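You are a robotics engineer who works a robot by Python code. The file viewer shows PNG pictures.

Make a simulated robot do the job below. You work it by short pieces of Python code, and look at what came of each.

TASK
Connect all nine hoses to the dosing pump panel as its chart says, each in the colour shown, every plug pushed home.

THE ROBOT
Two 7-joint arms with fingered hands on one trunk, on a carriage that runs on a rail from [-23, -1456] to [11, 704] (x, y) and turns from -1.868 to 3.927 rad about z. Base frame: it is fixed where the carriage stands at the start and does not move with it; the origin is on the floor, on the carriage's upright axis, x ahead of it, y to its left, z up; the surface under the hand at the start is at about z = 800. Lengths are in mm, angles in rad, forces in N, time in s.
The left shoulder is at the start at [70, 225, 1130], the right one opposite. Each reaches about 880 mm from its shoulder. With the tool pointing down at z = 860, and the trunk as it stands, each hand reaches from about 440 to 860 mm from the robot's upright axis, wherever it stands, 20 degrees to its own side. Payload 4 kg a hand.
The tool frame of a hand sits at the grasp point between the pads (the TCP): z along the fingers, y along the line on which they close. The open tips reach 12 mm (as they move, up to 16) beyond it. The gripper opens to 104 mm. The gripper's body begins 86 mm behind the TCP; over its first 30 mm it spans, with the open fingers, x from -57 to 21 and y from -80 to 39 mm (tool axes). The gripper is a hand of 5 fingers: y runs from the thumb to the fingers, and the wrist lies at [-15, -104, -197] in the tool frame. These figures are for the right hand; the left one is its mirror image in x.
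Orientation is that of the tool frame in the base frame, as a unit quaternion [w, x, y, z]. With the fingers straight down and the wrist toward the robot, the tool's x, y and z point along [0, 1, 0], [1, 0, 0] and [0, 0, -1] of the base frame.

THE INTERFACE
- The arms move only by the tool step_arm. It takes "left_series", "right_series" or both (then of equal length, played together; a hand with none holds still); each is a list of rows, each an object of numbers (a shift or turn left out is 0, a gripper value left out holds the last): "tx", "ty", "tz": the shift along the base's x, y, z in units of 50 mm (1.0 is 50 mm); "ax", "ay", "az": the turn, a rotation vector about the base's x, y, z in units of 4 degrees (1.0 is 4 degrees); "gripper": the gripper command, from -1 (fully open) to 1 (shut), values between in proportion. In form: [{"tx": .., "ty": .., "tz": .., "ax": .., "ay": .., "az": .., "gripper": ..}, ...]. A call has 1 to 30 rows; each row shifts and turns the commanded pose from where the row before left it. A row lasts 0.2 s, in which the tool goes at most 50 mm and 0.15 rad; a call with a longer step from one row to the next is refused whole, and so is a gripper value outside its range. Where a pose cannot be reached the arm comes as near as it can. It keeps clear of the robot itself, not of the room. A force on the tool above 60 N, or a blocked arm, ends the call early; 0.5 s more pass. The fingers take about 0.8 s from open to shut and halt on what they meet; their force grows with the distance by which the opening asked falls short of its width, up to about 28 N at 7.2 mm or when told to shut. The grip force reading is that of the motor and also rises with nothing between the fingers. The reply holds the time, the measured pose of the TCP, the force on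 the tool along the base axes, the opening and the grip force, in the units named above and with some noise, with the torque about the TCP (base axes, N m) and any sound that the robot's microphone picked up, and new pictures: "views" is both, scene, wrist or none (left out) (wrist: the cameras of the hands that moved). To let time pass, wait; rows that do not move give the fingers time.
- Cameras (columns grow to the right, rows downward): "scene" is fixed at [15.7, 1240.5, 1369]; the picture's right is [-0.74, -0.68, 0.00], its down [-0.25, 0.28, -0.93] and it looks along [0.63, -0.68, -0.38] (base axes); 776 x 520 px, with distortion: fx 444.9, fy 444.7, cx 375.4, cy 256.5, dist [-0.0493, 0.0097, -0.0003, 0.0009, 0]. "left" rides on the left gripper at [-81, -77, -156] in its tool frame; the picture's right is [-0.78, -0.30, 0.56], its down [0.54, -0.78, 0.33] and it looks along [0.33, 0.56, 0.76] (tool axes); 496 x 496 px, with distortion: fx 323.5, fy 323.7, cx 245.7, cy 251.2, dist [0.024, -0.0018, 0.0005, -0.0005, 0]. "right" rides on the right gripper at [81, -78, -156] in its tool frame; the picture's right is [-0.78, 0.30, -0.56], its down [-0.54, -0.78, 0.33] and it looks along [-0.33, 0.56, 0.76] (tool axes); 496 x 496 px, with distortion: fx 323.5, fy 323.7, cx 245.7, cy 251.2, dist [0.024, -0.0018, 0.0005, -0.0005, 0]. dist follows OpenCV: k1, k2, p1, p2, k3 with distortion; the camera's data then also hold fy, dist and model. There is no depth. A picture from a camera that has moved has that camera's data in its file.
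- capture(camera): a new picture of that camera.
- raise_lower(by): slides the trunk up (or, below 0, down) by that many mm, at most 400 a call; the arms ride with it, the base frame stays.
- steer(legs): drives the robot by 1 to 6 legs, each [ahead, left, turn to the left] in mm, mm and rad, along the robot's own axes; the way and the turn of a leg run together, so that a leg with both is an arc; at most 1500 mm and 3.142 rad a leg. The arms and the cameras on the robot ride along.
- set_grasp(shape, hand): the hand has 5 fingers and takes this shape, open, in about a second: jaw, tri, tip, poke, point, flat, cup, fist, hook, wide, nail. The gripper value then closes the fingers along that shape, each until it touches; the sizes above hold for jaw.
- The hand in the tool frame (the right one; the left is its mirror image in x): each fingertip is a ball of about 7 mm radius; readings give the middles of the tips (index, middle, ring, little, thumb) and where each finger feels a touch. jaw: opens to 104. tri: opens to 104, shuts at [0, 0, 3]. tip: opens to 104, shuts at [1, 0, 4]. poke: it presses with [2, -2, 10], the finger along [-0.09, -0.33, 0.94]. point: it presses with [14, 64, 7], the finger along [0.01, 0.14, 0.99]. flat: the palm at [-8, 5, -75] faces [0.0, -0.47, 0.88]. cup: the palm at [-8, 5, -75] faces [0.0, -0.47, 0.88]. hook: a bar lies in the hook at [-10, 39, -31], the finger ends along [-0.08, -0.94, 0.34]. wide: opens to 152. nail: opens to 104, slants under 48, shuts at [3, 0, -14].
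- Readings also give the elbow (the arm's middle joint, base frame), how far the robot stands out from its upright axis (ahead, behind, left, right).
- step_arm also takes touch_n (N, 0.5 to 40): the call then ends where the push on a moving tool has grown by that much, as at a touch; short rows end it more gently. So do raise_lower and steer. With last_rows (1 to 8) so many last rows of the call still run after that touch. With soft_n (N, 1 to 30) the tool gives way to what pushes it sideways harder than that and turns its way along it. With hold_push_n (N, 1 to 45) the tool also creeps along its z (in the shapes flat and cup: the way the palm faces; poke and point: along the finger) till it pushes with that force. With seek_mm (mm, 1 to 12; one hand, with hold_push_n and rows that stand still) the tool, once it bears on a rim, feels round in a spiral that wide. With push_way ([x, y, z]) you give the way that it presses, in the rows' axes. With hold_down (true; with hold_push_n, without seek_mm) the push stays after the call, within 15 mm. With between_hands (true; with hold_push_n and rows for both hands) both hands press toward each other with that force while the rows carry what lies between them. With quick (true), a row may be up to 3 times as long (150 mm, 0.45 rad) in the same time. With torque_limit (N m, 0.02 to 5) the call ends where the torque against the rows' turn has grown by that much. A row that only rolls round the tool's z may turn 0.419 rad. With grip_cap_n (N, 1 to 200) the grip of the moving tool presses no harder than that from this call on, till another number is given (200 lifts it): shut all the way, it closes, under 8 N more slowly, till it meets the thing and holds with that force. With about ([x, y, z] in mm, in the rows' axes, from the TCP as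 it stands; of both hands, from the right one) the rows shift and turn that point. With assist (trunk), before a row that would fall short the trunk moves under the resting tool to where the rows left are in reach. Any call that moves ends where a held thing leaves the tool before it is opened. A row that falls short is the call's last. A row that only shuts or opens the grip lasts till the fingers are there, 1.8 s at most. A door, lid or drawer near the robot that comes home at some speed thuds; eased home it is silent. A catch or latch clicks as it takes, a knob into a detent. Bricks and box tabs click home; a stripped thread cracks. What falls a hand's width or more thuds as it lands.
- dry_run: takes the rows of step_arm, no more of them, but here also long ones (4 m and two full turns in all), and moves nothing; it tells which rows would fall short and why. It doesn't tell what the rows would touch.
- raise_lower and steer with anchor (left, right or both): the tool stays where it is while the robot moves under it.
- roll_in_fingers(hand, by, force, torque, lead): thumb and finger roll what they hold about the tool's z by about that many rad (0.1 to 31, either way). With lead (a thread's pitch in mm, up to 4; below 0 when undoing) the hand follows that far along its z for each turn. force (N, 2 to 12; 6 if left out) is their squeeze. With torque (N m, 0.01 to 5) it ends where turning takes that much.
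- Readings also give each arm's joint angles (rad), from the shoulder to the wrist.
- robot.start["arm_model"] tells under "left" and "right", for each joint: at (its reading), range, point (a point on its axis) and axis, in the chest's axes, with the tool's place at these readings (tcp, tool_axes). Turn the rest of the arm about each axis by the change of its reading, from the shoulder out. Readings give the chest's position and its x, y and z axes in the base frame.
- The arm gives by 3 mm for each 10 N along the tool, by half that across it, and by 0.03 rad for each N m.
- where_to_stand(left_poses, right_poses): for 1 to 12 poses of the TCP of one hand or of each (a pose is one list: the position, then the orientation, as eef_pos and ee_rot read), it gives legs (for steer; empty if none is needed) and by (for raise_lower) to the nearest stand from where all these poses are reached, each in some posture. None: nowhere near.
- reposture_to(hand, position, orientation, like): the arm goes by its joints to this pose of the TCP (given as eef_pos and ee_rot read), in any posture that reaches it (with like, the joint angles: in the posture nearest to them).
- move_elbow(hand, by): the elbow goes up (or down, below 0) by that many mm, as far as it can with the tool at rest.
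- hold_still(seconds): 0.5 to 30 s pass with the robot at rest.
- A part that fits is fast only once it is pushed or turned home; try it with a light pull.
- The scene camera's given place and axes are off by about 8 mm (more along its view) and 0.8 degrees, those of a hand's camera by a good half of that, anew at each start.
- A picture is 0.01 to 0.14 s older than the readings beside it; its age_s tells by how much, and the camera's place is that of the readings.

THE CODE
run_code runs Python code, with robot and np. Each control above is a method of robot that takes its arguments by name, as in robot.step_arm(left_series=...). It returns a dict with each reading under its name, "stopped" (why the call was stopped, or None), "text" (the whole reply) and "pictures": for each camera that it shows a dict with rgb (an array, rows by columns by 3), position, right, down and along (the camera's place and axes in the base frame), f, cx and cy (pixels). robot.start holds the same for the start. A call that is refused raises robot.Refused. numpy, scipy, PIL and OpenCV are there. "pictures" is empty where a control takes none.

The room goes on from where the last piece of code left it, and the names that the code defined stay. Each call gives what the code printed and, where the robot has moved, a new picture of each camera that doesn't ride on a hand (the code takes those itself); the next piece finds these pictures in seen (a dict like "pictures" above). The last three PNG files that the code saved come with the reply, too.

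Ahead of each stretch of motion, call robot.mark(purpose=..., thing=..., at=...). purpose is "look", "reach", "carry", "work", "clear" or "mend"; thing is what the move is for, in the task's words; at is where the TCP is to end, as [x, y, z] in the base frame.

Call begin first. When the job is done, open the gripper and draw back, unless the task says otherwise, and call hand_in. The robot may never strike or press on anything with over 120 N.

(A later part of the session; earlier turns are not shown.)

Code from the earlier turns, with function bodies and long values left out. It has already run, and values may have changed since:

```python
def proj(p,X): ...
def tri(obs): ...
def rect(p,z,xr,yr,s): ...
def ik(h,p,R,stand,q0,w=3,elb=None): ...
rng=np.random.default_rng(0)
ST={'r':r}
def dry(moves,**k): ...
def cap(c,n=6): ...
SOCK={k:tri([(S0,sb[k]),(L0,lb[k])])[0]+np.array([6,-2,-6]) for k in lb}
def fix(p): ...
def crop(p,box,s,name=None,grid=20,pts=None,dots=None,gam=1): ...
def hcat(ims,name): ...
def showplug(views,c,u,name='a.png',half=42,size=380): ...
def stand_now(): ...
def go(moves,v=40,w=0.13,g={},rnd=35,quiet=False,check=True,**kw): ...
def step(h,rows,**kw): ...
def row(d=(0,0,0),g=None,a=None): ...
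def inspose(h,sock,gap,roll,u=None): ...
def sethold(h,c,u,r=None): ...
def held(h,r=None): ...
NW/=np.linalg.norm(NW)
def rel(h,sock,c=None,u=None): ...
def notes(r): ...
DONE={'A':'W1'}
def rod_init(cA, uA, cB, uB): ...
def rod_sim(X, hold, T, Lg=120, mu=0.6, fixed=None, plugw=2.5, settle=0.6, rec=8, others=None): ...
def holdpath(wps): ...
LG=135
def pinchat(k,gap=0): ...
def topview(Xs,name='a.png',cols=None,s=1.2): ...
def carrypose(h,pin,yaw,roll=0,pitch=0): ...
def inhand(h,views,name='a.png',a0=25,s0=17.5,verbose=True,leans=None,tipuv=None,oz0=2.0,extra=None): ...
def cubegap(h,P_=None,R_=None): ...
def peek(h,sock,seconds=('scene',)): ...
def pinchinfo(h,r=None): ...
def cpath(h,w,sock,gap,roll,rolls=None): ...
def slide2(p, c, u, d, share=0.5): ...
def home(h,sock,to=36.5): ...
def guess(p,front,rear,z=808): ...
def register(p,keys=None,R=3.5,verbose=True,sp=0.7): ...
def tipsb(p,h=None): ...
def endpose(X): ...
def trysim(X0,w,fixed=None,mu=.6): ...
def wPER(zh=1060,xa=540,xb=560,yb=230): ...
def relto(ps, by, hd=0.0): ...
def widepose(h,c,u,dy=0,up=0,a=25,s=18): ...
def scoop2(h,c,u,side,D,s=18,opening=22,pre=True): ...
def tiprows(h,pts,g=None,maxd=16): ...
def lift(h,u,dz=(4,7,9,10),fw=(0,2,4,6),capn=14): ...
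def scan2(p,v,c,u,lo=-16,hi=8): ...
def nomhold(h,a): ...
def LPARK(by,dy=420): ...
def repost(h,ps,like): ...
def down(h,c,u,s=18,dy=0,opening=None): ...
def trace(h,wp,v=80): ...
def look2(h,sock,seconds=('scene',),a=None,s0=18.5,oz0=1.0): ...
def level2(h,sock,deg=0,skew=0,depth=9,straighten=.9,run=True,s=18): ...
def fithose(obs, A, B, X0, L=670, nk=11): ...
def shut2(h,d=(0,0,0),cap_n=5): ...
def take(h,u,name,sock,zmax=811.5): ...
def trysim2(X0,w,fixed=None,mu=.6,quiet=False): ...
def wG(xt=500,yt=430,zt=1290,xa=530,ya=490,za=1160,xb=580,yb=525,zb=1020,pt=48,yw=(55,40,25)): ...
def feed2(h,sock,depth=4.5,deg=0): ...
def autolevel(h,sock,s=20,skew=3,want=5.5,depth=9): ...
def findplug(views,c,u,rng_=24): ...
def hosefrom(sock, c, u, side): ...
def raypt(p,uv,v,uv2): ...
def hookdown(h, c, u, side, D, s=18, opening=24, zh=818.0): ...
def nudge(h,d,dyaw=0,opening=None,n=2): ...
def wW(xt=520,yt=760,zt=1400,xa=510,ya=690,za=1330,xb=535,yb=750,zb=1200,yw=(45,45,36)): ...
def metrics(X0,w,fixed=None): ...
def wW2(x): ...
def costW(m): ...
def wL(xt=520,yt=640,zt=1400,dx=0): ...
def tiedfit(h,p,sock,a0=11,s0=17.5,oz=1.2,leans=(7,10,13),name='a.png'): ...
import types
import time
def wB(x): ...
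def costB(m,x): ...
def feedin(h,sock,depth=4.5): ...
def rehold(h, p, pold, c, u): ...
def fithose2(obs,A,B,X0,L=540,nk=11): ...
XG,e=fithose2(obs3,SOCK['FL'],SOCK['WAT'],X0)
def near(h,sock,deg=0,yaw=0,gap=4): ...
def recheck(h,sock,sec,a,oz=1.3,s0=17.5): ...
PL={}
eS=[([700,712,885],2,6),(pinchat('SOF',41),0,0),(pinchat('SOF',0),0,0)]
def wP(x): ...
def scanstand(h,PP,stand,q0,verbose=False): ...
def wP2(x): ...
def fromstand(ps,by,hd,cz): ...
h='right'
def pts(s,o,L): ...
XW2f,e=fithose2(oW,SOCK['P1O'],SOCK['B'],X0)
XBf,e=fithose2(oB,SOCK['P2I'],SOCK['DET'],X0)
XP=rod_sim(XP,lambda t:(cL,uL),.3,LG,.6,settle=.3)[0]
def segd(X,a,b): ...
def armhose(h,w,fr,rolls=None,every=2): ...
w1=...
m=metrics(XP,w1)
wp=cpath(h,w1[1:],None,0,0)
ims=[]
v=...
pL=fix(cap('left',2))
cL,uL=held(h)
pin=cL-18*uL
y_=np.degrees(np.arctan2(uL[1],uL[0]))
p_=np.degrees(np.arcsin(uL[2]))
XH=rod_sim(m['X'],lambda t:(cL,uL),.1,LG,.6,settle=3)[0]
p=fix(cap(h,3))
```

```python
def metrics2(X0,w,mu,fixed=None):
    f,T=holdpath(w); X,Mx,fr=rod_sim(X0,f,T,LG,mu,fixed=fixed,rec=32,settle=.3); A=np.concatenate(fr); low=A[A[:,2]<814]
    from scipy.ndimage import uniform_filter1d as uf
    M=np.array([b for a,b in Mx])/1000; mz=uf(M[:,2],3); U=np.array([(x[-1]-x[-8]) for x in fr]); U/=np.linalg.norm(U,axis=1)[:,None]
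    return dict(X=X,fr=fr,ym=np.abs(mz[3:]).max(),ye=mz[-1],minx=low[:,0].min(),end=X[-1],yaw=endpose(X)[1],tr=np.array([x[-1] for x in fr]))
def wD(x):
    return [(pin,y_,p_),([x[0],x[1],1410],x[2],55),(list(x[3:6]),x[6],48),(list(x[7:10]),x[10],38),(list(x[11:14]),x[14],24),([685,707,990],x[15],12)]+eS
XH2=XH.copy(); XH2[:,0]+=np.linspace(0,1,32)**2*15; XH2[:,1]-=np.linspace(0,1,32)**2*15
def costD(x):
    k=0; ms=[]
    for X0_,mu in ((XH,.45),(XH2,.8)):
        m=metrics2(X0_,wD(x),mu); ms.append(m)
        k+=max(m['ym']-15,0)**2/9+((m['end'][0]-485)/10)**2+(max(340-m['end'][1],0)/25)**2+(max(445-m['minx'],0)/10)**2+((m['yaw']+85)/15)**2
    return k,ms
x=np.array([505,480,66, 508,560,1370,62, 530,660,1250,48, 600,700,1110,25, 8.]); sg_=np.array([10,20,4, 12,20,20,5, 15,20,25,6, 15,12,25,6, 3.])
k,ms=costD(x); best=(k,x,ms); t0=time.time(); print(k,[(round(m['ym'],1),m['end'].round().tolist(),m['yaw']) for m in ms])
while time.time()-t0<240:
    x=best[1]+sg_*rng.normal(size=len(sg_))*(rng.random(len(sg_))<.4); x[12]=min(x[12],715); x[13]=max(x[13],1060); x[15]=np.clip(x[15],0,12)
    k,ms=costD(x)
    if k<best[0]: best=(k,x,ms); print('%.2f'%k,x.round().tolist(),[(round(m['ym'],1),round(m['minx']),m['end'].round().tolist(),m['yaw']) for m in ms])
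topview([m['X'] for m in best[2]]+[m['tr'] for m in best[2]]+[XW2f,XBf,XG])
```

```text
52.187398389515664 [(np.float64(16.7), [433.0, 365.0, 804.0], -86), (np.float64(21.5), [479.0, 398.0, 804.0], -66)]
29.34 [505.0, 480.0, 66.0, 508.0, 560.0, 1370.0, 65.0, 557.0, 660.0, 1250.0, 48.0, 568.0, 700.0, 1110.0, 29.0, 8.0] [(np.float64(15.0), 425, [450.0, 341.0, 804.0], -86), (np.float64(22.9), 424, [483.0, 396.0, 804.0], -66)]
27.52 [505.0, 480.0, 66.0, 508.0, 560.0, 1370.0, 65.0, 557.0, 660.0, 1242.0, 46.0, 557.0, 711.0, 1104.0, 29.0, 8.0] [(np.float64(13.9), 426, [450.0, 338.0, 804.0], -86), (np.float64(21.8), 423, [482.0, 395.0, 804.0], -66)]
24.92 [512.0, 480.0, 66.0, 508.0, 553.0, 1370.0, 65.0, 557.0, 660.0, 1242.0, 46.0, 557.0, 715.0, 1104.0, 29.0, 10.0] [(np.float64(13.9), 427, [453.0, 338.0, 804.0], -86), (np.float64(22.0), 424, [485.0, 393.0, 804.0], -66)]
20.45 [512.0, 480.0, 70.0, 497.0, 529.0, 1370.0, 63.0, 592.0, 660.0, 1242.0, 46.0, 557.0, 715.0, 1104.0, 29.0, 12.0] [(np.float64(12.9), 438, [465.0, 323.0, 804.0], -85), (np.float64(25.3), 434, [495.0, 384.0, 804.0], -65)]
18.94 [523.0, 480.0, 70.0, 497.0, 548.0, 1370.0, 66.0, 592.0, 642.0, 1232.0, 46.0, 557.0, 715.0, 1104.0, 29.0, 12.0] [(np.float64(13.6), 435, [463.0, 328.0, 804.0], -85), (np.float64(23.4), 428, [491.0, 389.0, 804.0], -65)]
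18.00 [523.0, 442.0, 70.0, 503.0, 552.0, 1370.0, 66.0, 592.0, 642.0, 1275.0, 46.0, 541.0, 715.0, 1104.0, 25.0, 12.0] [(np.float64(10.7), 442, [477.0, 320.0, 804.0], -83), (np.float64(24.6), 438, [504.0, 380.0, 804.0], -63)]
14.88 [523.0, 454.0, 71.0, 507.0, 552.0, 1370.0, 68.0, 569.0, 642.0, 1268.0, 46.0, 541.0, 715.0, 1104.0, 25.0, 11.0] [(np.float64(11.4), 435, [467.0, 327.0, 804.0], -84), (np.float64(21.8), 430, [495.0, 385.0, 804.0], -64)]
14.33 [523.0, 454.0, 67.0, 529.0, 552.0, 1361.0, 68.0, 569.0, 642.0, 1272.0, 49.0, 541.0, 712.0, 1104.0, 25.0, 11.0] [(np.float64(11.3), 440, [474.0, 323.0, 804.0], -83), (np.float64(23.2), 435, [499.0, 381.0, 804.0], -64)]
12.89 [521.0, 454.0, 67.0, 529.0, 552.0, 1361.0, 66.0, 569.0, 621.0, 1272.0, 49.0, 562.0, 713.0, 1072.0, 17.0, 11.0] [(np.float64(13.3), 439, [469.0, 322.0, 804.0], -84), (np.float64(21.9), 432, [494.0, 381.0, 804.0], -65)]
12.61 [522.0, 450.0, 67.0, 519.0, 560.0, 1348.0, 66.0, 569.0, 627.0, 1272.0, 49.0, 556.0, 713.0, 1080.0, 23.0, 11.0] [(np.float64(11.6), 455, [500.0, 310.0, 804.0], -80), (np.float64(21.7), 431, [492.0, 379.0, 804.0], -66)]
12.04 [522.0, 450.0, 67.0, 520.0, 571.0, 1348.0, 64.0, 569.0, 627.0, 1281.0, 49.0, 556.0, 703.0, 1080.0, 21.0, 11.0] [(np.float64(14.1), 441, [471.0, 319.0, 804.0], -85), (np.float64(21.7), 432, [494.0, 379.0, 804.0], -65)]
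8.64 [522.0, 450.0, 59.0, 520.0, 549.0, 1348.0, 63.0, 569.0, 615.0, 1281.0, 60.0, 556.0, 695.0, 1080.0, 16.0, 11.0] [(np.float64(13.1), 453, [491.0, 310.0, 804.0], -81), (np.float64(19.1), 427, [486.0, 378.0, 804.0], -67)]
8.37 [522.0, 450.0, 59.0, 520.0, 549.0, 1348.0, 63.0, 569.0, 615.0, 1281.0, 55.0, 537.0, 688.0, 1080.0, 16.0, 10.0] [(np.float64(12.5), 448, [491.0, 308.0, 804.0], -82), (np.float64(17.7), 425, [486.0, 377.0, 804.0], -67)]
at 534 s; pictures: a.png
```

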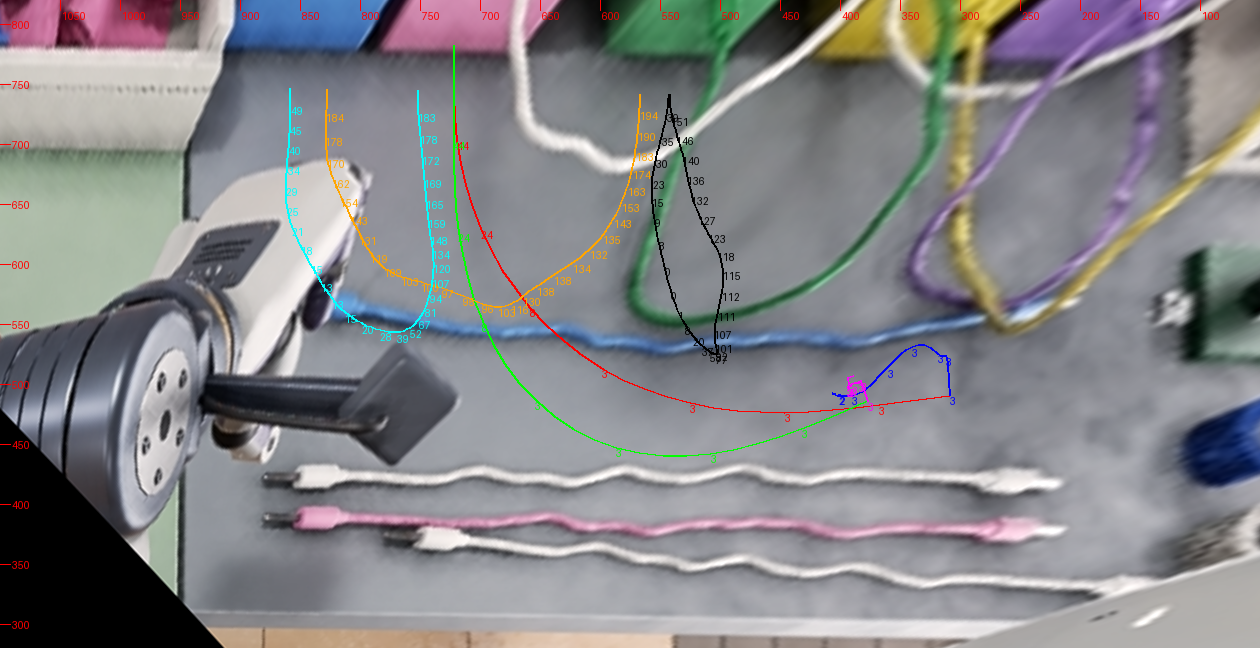

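```python
w=[(pin,y_,p_),([515,452,1410],63,55),([522,548,1355],62,49),([555,620,1275],54,39),([575,693,1100],22,24),([692,708,1005],8,12),([708,714,890],2,6),(pinchat('SOF',41),0,0),(pinchat('SOF',0),0,0)]
for X0_,mu in ((XH,.45),(XH,.6),(XH2,.8)):
    m=metrics2(X0_,w,mu); print(round(m['ym'],1),round(m['minx']),m['end'].round().tolist(),m['yaw'])
wp=cpath(h,w[1:-2],'SOF',13,35,rolls=[0,0,5,20,34,35]); dry({h:wp},v=34); trace(h,wp)
```

```text
13.9 431 [449.0, 339.0, 804.0] -86
15.5 425 [464.0, 372.0, 804.0] -76
18.1 431 [487.0, 386.0, 804.0] -66
25 rows: every row is in reach
right fingertips at the last pose, as now bent (base frame): [[717.0, 713.0, 843.0], [690.0, 706.0, 882.0], [673.0, 709.0, 884.0], [660.0, 711.0, 886.0], [718.0, 733.0, 858.0]]
[ 518.  463. 1417.] [ 2.4   1.2  -1.16  2.16 -1.86  1.74 -0.7 ] e 0.0 m 0.26 elb [ 437.  119. 1247.] wr [ 335.  341. 1455.]
[ 524.  514. 1372.] [ 2.42  1.11 -1.34  2.23 -1.92  1.74 -0.53] e 0.0 m 0.27 elb [ 446.  142. 1267.] wr [ 338.  401. 1422.]
[ 534.  571. 1330.] [ 2.43  0.97 -1.54  2.21 -1.96  1.72 -0.39] e 0.0 m 0.29 elb [ 454.  181. 1297.] wr [ 348.  466. 1397.]
[ 554.  616. 1276.] [ 2.41  0.83 -1.71  2.13 -1.95  1.68 -0.27] e 0.0 m 0.32 elb [ 460.  224. 1318.] wr [ 370.  528. 1368.]
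[ 565.  649. 1213.] [ 2.38  0.67 -1.86  2.06 -1.89  1.67 -0.05] e 0.0 m 0.34 elb [ 463.  274. 1335.] wr [ 384.  585. 1328.]
[ 572.  676. 1145.] [ 2.3   0.52 -1.97  1.95 -1.8   1.64  0.16] e 0.0 m 0.37 elb [ 467.  331. 1336.] wr [ 401.  640. 1284.]
[ 591.  699. 1083.] [ 2.17  0.43 -2.    1.79 -1.74  1.6   0.26] e 0.0 m 0.41 elb [ 481.  372. 1309.] wr [ 435.  682. 1242.]
[ 644.  708. 1035.] [ 1.98  0.48 -1.93  1.59 -1.78  1.54  0.2 ] e 0.0 m 0.47 elb [ 506.  373. 1257.] wr [ 509.  691. 1212.]
[691. 715. 984.] [ 1.81  0.48 -1.85  1.38 -1.79  1.46  0.12] e 0.0 m 0.54 elb [ 519.  382. 1208.] wr [ 575.  695. 1174.]
[705. 719. 913.] [ 1.66  0.44 -1.81  1.24 -1.82  1.41  0.12] e 0.0 m 0.59 elb [ 522.  398. 1162.] wr [ 602.  704. 1111.]
[715. 725. 864.] [ 1.55  0.38 -1.78  1.07 -1.8   1.38  0.07] e 0.0 m 0.62 elb [ 517.  419. 1129.] wr [ 626.  714. 1069.]
[722. 730. 840.] [ 1.5   0.32 -1.74  0.91 -1.76  1.38 -0.01] e 0.0 m 0.63 elb [ 510.  438. 1111.] wr [ 646.  722. 1050.]
at 534 s; pictures: scene
```

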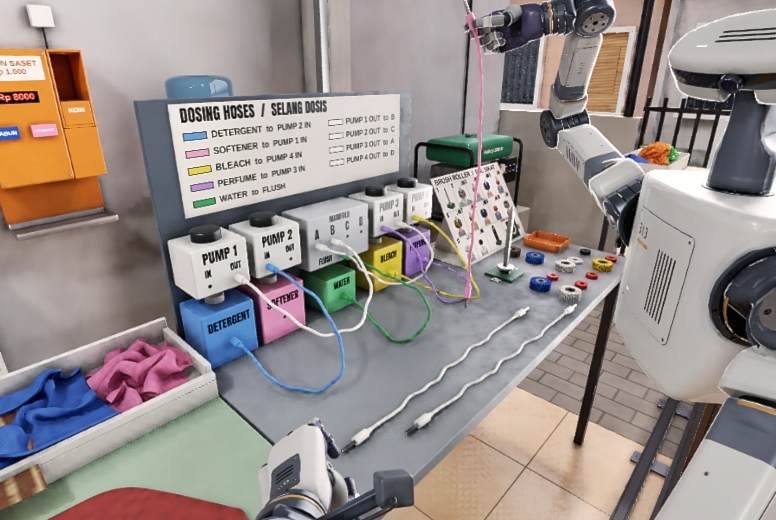

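```python
w=[(pin,y_,p_),([524,450,1410],61,55),([527,545,1348],62,48),([568,615,1275],54,38),([565,690,1090],19,24),([692,708,1005],8,12),([708,714,890],2,6),(pinchat('SOF',41),0,0),(pinchat('SOF',0),0,0)]
for X0_,mu in ((XH,.45),(XH,.6),(XH2,.8)):
    m=metrics2(X0_,w,mu); print(round(m['ym'],1),round(m['minx']),m['end'].round().tolist(),m['yaw'])
wp=cpath(h,w[1:-2],'SOF',13,35,rolls=[0,0,5,20,34,35]); robot.mark(purpose="carry",thing="pink hose",at=wp[-1][0].round().tolist())
r=go({h:wp[:5]},v=34,g={h:0},grip_cap_n=14); pinchinfo(h)
p=register(cap(h,3),verbose=False); c,u=inhand(h,[p],a0=14,s0=19.7,oz0=1.5,name=None); pL=register(cap('left',3),verbose=False)
hcat([crop(p,(0,100,400,496),1.8,None,50),crop(pL,(130,0,496,300),2.4,None,50)],'a.png')
```

```text
14.4 484 [541.0, 297.0, 804.0] -73
14.4 487 [564.0, 313.0, 804.0] -64
18.2 432 [489.0, 384.0, 804.0] -66
right [693.  714.7 992.4] F [ 0.4  0.3 -1.1] w 8.8 gf 6.1 q [ 1.85  0.48 -1.89  1.4  -1.75  1.44  0.12] elb [ 520.  376. 1218.]
  | right_touch: [[2.8, 7.3, -13.5], -, -, -, [3.0, -8.0, -13.0]]
  | right joints allow a turn about the tool's z of: [6.283, -1.571]
  err [-0.87 -0.53 -2.22] 0.36
  pinch: out [0.8 1.5] tips [  3.   11.  -14.3] [  3.4 -13.9 -14.5] w 8.8 gf 6.1
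  alts [(73.6, 9.0, 2.8), (73.5, 9.0, 2.7), (73.3, 8.1, 3.9), (73.3, 8.1, 3.9), (73.3, 8.1, 4.0), (72.7, 7.8, 4.2)]
tip [ 737.1   706.84 1020.12] pitch 20.6 yaw -2.9 | lean,skew,grip,oy,oz [ 9.01 -2.23 19.51  0.88  2.78]
at 539 s; pictures: scene, a.png
```

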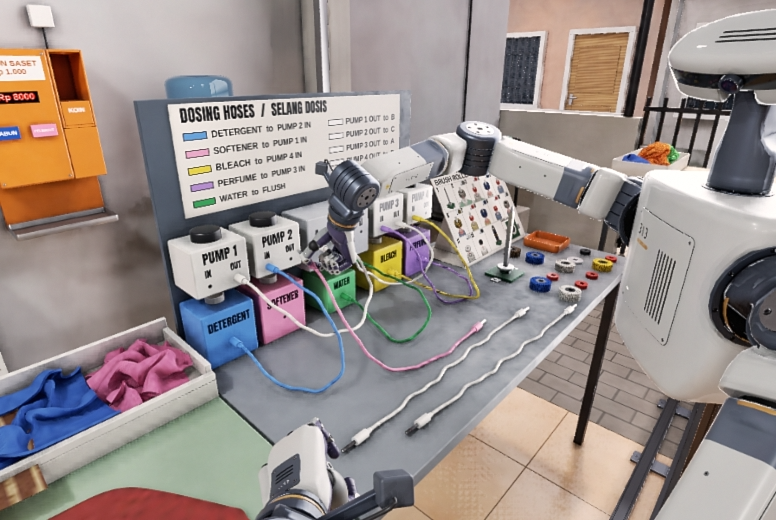

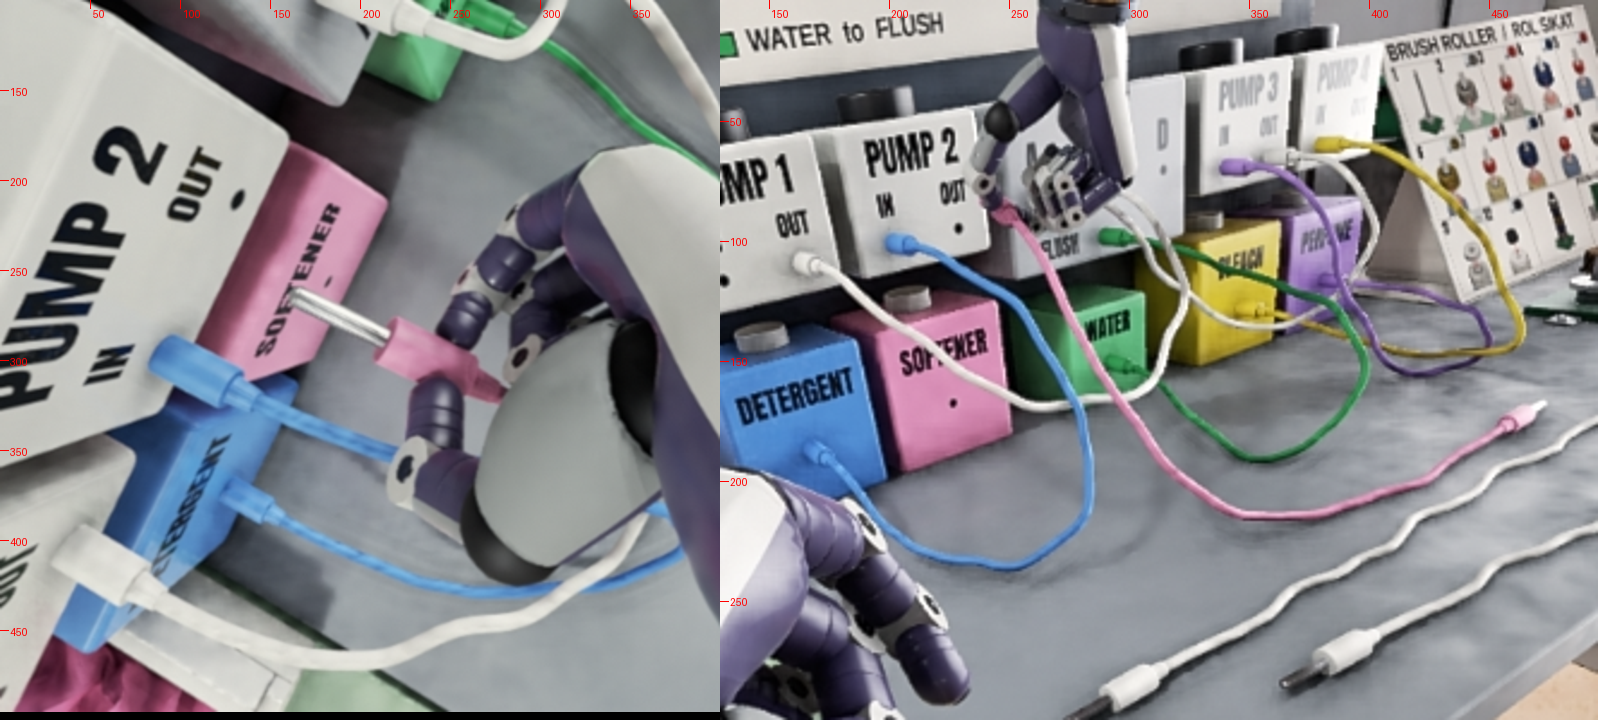

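```python
r=go({h:wp[5:]},v=22,g={h:0},grip_cap_n=14,touch_n=None) if False else go({h:wp[5:]},v=22,g={h:0},grip_cap_n=14); pinchinfo(h)
p,vs,c,u,ds=look2(h,'SOF',('scene','left'),a=17,s0=19.6,oz0=1.8)
```

```text
right [721.7 729.  840.9] F [ 0.  -0.6 -0.1] w 8.9 gf 6.8 q [ 1.55  0.32 -1.87  0.93 -1.66  1.34  0.02] elb [ 512.  442. 1129.]
  | right_touch: [[3.2, 5.6, -13.7], -, -, -, [2.7, -7.2, -14.4]]
  | right joints allow a turn about the tool's z of: [6.283, -1.745]
  err [-0.4  -1.03  1.23] 0.52
  pinch: out [0.5 0.4] tips [  3.   11.  -14.3] [  3.4 -13.9 -14.5] w 8.9 gf 6.8
  reg right {'SOF': [0.0, 0.0]} [ 0.9   0.24  0.15 -0.01 -0.01  0.04]
[('scene', 2, None), ('left', 4, array([-0.65, -0.56, -0.28, -1.02,  0.33, -0.78]))]
  alts [(69.3, 12.9, 3.4), (69.1, 13.0, 3.3), (69.1, 13.0, 3.3), (69.1, 13.0, 3.3), (69.1, 13.0, 3.3), (69.1, 13.0, 3.3)]
tip [769.46 715.94 855.48] pitch 5.8 yaw -8.4 | lean,skew,grip,oy,oz [12.89 -3.58 20.19  1.32  3.37]
rel [-12.19  -6.27   5.18] [-7.44  5.79]
scan scene 1.9 [ 9  7  5  3  2  3  4  4  6  6  7  9 10 11 10 10  9  8  6  5  5  6  6  8  9]
scan left 2.3 [14 16 19 20 18 12  7  7  7  5  5  5  9 20 23 21 15 11 15 16 16 17 15 12 12]
at 542 s; pictures: scene, a.png
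```

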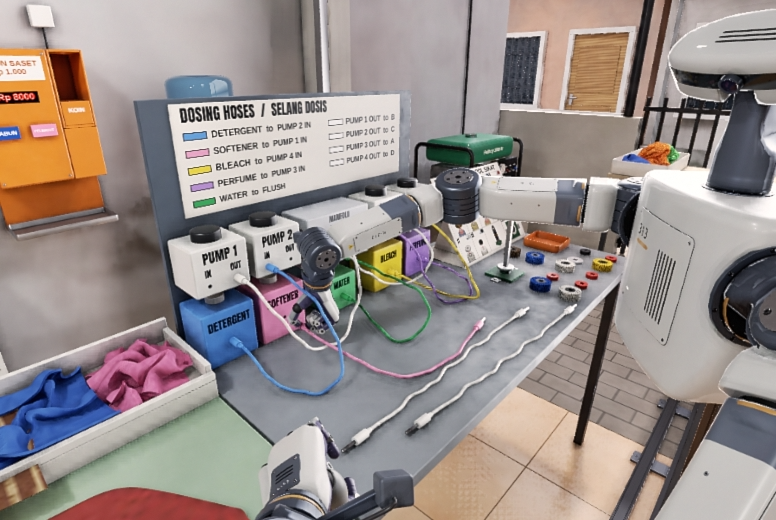

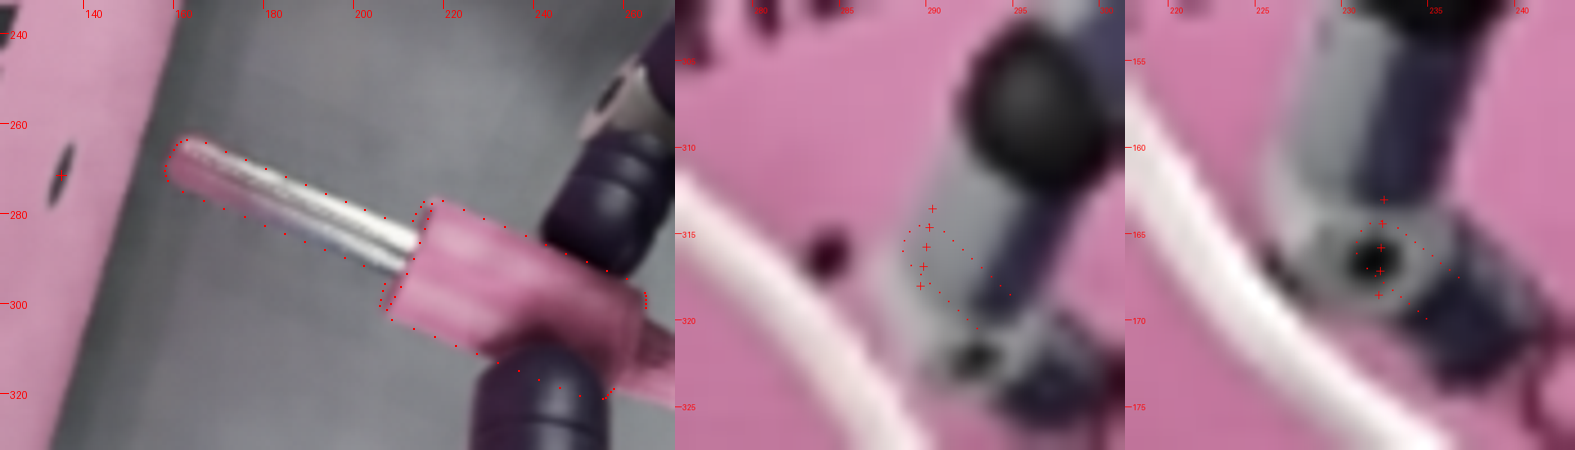

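```python
p=register(cap(h,10))
for oz in (1.5,2.3):
    c2,u2=tiedfit(h,p,'SOF',a0=14,s0=19.8,oz=oz,leans=(10,13,16,19),name='b.png')
m=proj(p,c2); crop(p,(m[0]-25,m[1]-25,m[0]+65,m[1]+40),12,'a.png',20)
```

```text
reg right {'SOF': [0.0, -0.0]} [ 0.9   0.24  0.15 -0.01 -0.01  0.04]
  alts [(69.6, 14.8, 1.4), (69.6, 14.8, 1.4), (69.6, 14.8, 1.4), (69.6, 14.8, 1.4), (69.6, 14.8, 1.5), (69.6, 14.8, 1.5)]
tip [769.37 715.89 855.73] pitch 3.6 yaw -8.1 | lean,skew,grip,oy,oz [14.81 -2.55 20.16  0.34  1.45]
rel [-12.28  -6.33   5.44] [-7.23  3.63]
  alts [(69.0, 13.9, 2.6), (68.8, 13.8, 2.7), (68.8, 13.8, 2.7), (68.8, 13.8, 2.7), (68.8, 13.8, 2.7), (68.8, 13.8, 2.7)]
tip [769.46 716.   855.3 ] pitch 4.7 yaw -8.1 | lean,skew,grip,oy,oz [13.94 -3.19 20.21  1.04  2.64]
rel [-12.18  -6.21   5.01] [-7.18  4.71]
at 542 s; pictures: b.png, a.png
```

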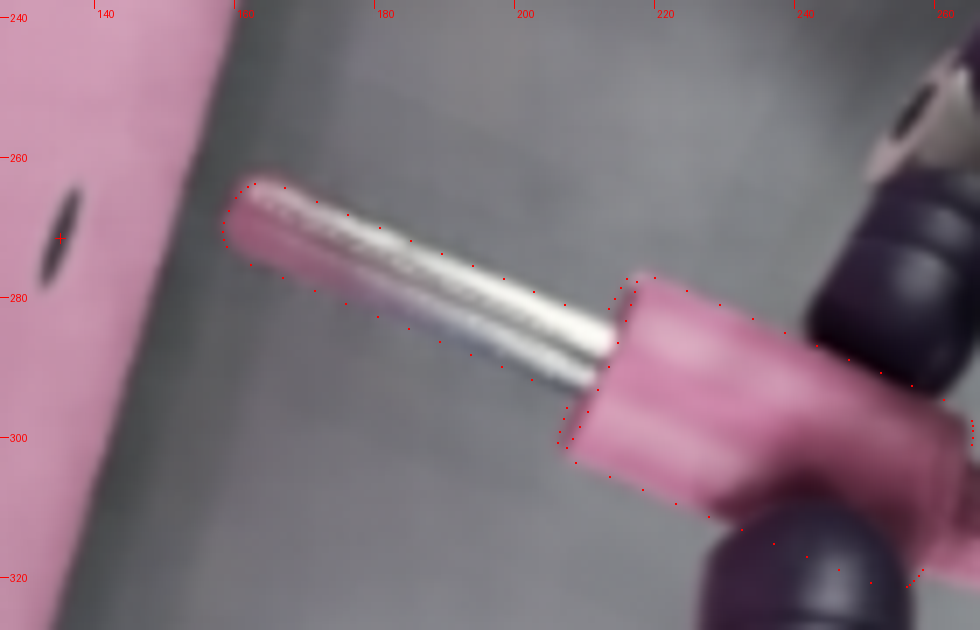

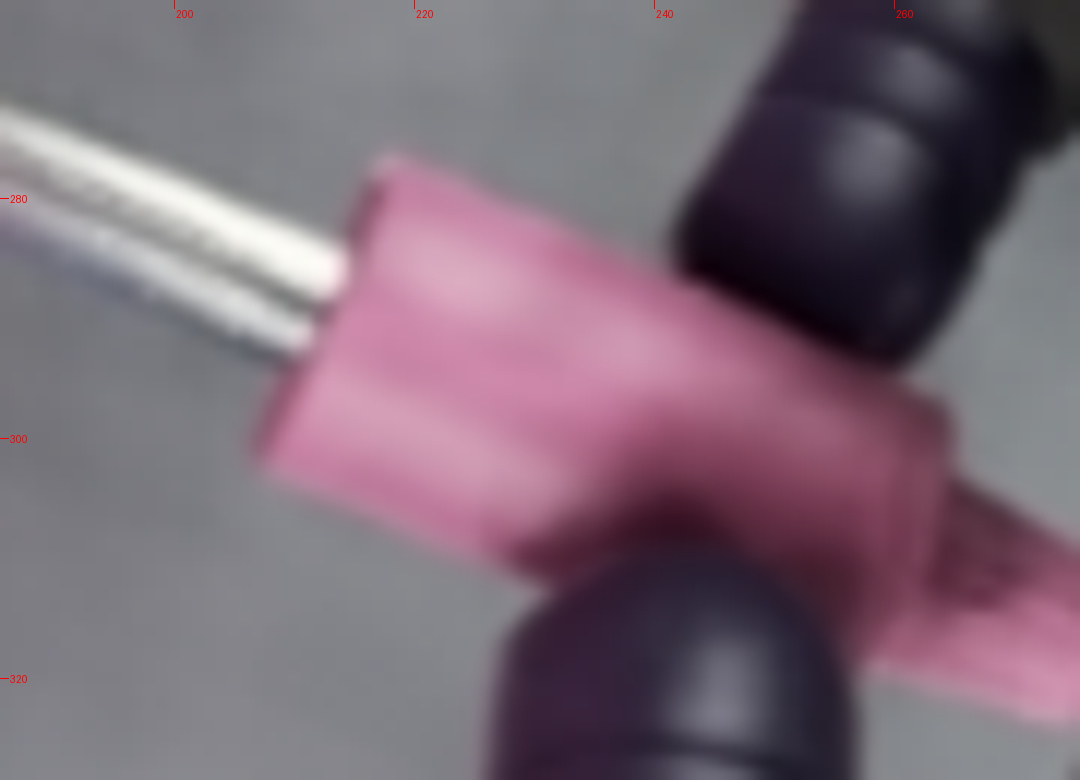

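```python
c1,u1=slide2(p,c2,u2,.7,.1); sethold(h,c1,u1,p['r'])
robot.mark(purpose="work",thing="pink hose plug into SOFTENER",at=inspose(h,'SOF',-29,35)[0].round().tolist())
near(h,'SOF',2,5); p,v,c,u=recheck(h,'SOF','scene',14,oz=1.8,s0=20)
```

```text
Traceback (most recent call last):
  File "code246", line 3, in <module>
    near(h,'SOF',2,5); p,v,c,u=recheck(h,'SOF','scene',14,oz=1.8,s0=20)
    ~~~~^^^^^^^^^^^^^
  File "code223", line 6, in near
    print('cube at depth',round(cubegap(h,pl[-1][0]+(4.5+4)*NW,pl[-1][1])[0],1))
                                ~~~~~~~^^^^^^^^^^^^^^^^^^^^^^^^^^^^^^^^^^
  File "code59", line 7, in cubegap
    return wallx(C[1])-C[0]-12.5*np.abs(Rc@NW).sum(),C
           ~~~~~^^^^^^
  File "code15", line 3, in wallx
    def wallx(y): return PL['x']+PL['k']*(y-546)
                         ~~^^^^^
KeyError: 'x'
at 542 s; pictures: none, as the robot has not moved
```

```python
PLG={k:PL[k] for k in ('W3l','PNKl','W4l')}
users=[k for k,f in list(globals().items()) if isinstance(f,types.FunctionType) and 'PL' in f.__code__.co_names]; print(users)
A=np.array([SOCK[k] for k in SOCK]); k_,x_=np.polyfit(A[:,1]-546,A[:,0],1); print(k_,x_,(A[:,0]-x_-k_*(A[:,1]-546)).round(2),-NW[1]/NW[0])
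PL={'x':x_,'k':k_}; print(cubegap(h))
```

```text
['bundle', 'wallx']
0.015487344660560023 779.0970366152311 [-0.   -0.02 -0.06 -0.07  0.01 -0.02  0.   -0.1  -0.02  0.03 -0.08  0.13  0.04  0.12 -0.02  0.02 -0.01  0.07] 0.015487344659204033
(np.float64(17.044447914639576), array([ 747.69,  689.64, 1046.64]))
at 542 s; pictures: none, as the robot has not moved
```

```python
near(h,'SOF',2,5); p,v,c,u=recheck(h,'SOF','scene',14,oz=1.8,s0=20)
```

```text
cube at depth 3.9
at the hole [-5.64  1.26  0.96] [-3.11  5.64]
  reg right {'SOF': [0.0, 0.0]} [ 1.66 -0.08  0.2  -0.    0.01  0.02]
was [-5.64  1.26  0.96] [-3.11  5.64]
  alts [(81.6, 13.8, 2.3), (81.6, 14.0, 2.3), (81.6, 14.0, 2.3), (81.6, 14.0, 2.3), (81.6, 14.0, 2.3), (81.6, 14.0, 2.3)]
tip [776.8  722.33 852.08] pitch 6.1 yaw -4.9 | lean,skew,grip,oy,oz [13.81 -2.41 20.26  0.75  2.34]
rel [-4.94  0.23  1.78] [-3.95  6.05]
at 543 s; pictures: scene, a.png
```

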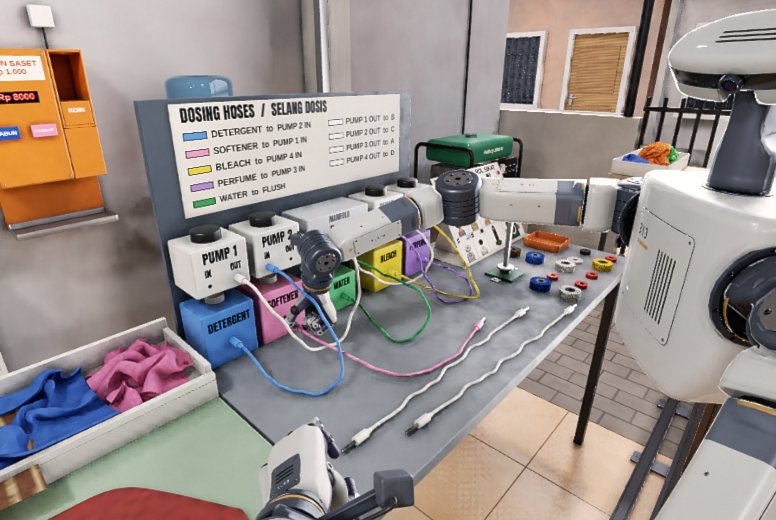

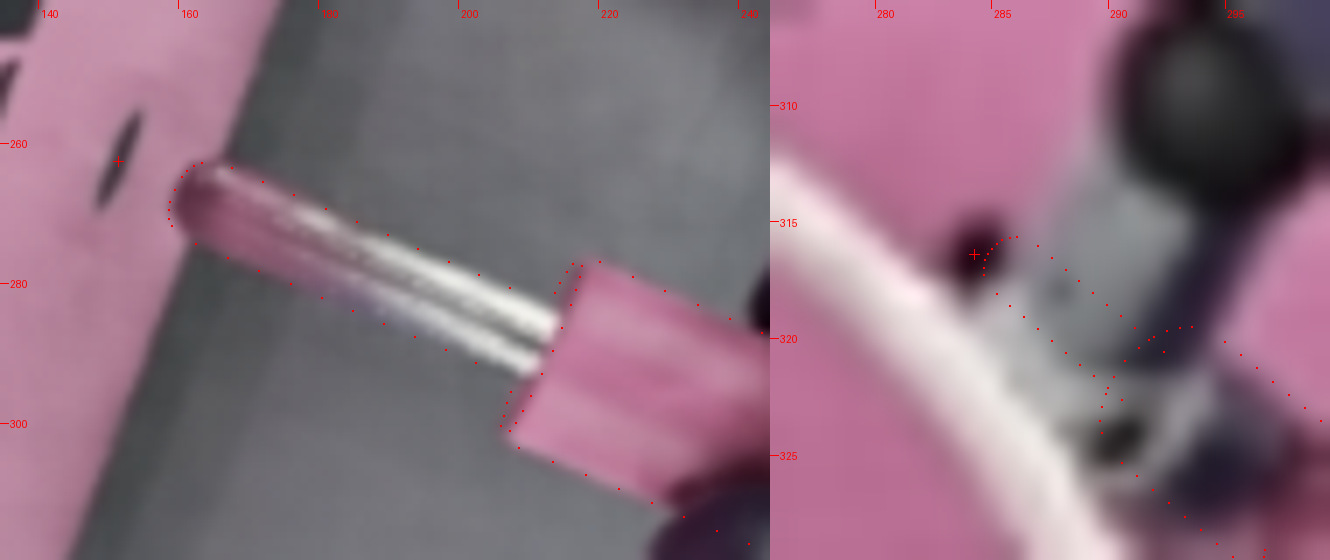

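```python
c1,u1=slide2(p,c,u,1.0,.1); sethold(h,c1,u1,p['r']); print(rel(h,'SOF'),cubegap(h)[0])
r=feedin(h,'SOF',4.5); p=peek(h,'SOF',('scene',)); pinchinfo(h)
for d_ in (6,9): level2(h,'SOF',d_,2,9,run=False,s=20)
```

```text
(array([-4.78,  0.38,  0.81]), array([-3.78,  4.97])) 14.121362173960218
fed [ 4.34 -0.48 -0.99] [-3.78  4.97] [0.7, 0.2, 0.4] [] cube 5.0
  pinch: out [1.8 0.6] tips [  3.   11.  -14.3] [  3.4 -13.9 -14.5] w 9.0 gf 5.9
cube along [np.float64(5.0), np.float64(11.3), np.float64(17.3), np.float64(22.8)] at 35: -3.2 lat [-0.04 -2.5   4.75]
cube along [np.float64(5.0), np.float64(12.2), np.float64(19.2), np.float64(25.5), np.float64(31.9)] at 35: 5.9 lat [-0.04 -2.5   4.75]
at 545 s; pictures: scene, a.png
```

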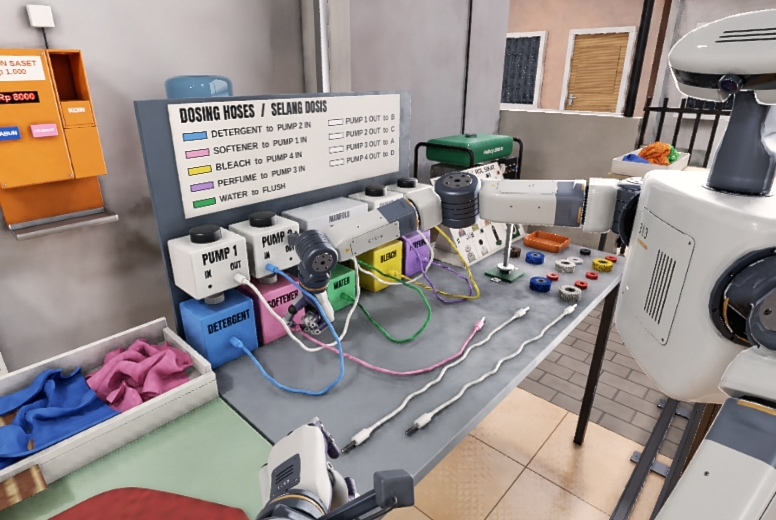

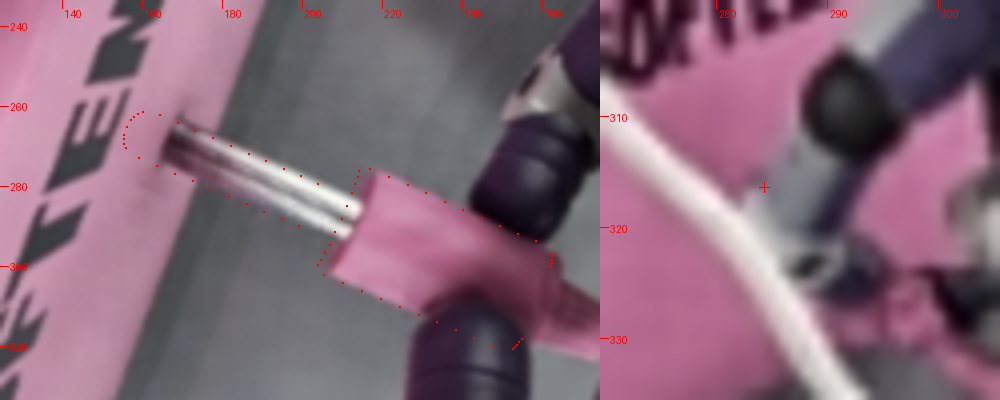

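```python
autolevel(h,'SOF',s=20,skew=2); o=pinchinfo(h)
if o is not None and o<2.6: print(home(h,'SOF'))
p=peek(h,'SOF',('scene','left'))
```

```text
deg 9.0
cube along [np.float64(5.0), np.float64(12.2), np.float64(19.2), np.float64(25.5), np.float64(31.9)] at 35: 5.9 lat [-0.04 -2.5   4.75]
level [ 9.2   0.41 -2.24] [-0.16  0.65] [-0.2, 0.6, -1.7] cube 31.8 []
  pinch: out [1.5 0.2] tips [  3.   11.  -14.3] [  1.8 -13.8 -14. ] w 9.2 gf 6.4
  pinch: out [1.5 0.2] tips [  3.   11.  -14.3] [  1.8 -13.8 -14. ] w 9.2 gf 6.4
  pinch: out [2.8 0.8] tips [  3.   11.  -14.3] [ -0.4 -13.5 -15.6] w 9.2 gf 23.7
half [19.81  0.21  0.03] [-9.9, -3.5, 1.8] []
  pinch: out [2.2 3.9] tips [  2.7  11.3 -13. ] [ -0.2 -12.4 -17. ] w 9.2 gf 23.8
push [32.38  0.39 -0.12] [-12.43, -4.25, 0.98] []
  pinch: out [2.6 3.1] tips [  2.7  11.3 -13. ] [ -0.2 -12.4 -17. ] w 9.1 gf 24.0
push [33.3   0.63  0.09] [-12.46, -4.12, 0.87] []
NO SNAP
False
at 554 s; pictures: scene, a.png
```

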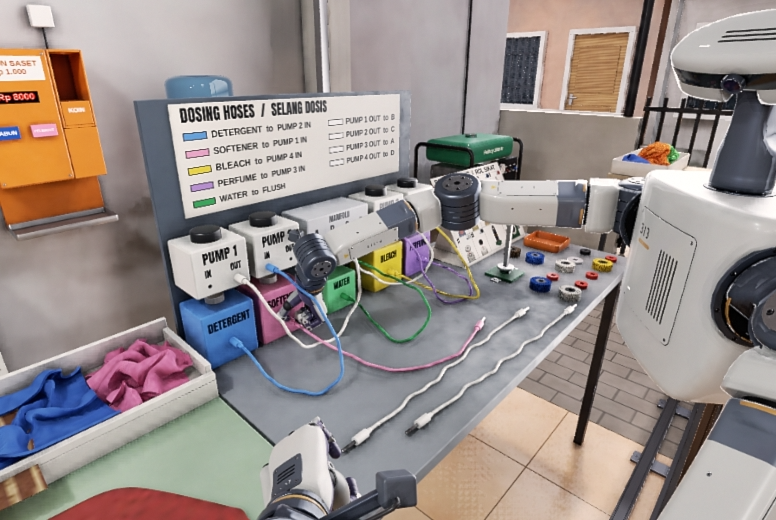

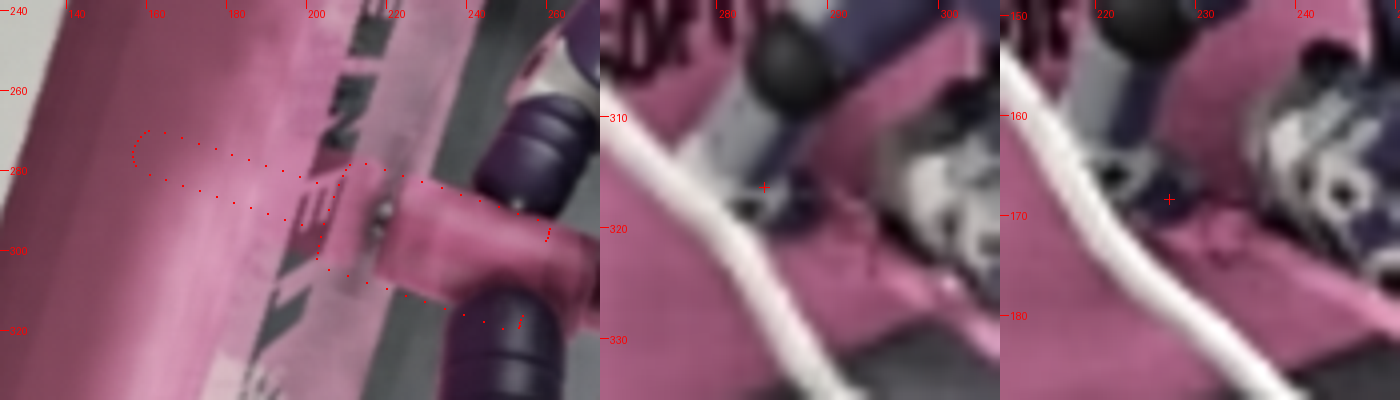

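```python
print('cube',cubegap(h)[0])
r=step(h,[row(1.6*NW+[0,-.6,0])]*2+[row(),row()]); pinchinfo(h); F=r[h+'_mean force']; print('push',rel(h,'SOF')[0],F,notes(r),cubegap(h)[0]); snap=any('snap' in n for n in notes(r))
def pullcheck(h,sock,F):
    d=(5-F[0])/1.6
    r=step(h,[row(-d/3*NW)]*3+[row(),row()]); F=r[h+'_mean force']; print('pull',rel(h,sock)[0],F,notes(r))
    if F[0]<2.5: r=step(h,[row(-2*NW),row(),row()]); F=r[h+'_mean force']; print('pull',rel(h,sock)[0],F,notes(r))
    return F[0]>2.3
if snap: print(pullcheck(h,'SOF',F))
p=peek(h,'SOF',('scene','left'))
```

```text
cube 7.521012768215009
  pinch: out [2.  2.2] tips [  2.7  11.3 -13. ] [ -0.2 -12.4 -17. ] w 9.1 gf 23.8
push [36.53  0.32  0.59] [-16.58, -3.62, 0.62] ['heard: snap'] 3.9388716763185627
pull [34.47 -0.71  0.6 ] [5.08, 1.12, 1.59] []
True
at 556 s; pictures: scene, a.png
```

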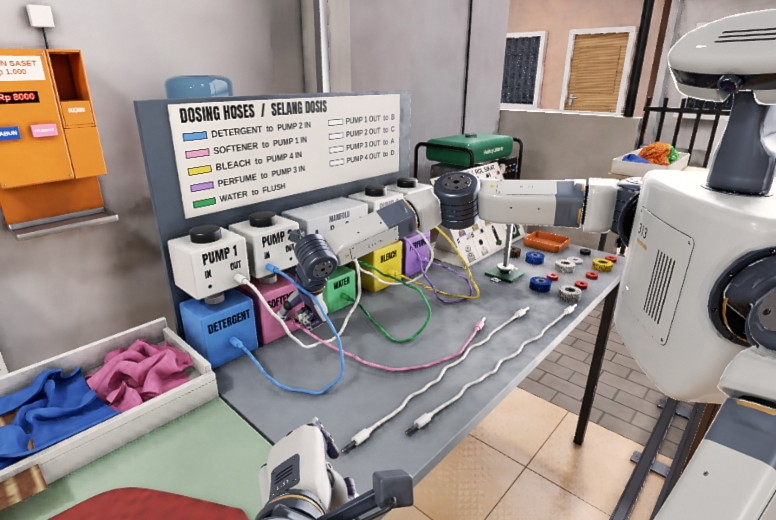

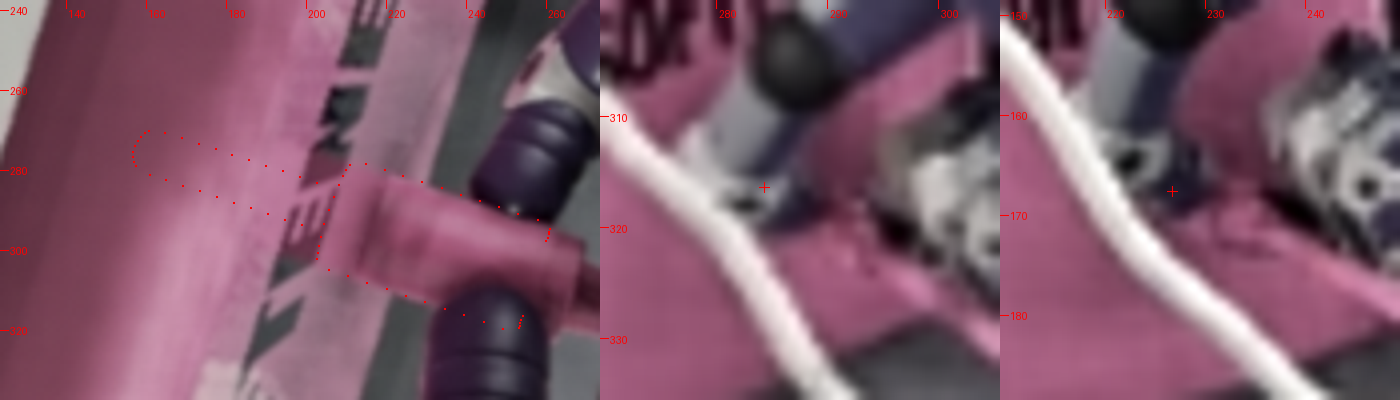

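```python
DONE['SOF']='pink'
v=register(cap('scene',12),verbose=False); pL=register(cap('left',6),verbose=False)
hcat([crop(v,(440,295,540,365),8,None,10),crop(pL,(420,140,496,215),7.5,None,10)],'a.png')
cK,uK=guess(v,(482.5,321),(477,327)); res=findplug([v,pL],cK,uK,15); cK,uK=res[0],res[1]; print(cK,np.degrees(np.arctan2(uK[1],uK[0]))); showplug([v,pL],cK,uK,'b.png')
rect(v,806,(280,820),(50,1100),1.2).save('c.png')
```

```text
[465.51 375.06 808.  ] -76.60269352014976
at 556 s; pictures: a.png, b.png, c.png
```

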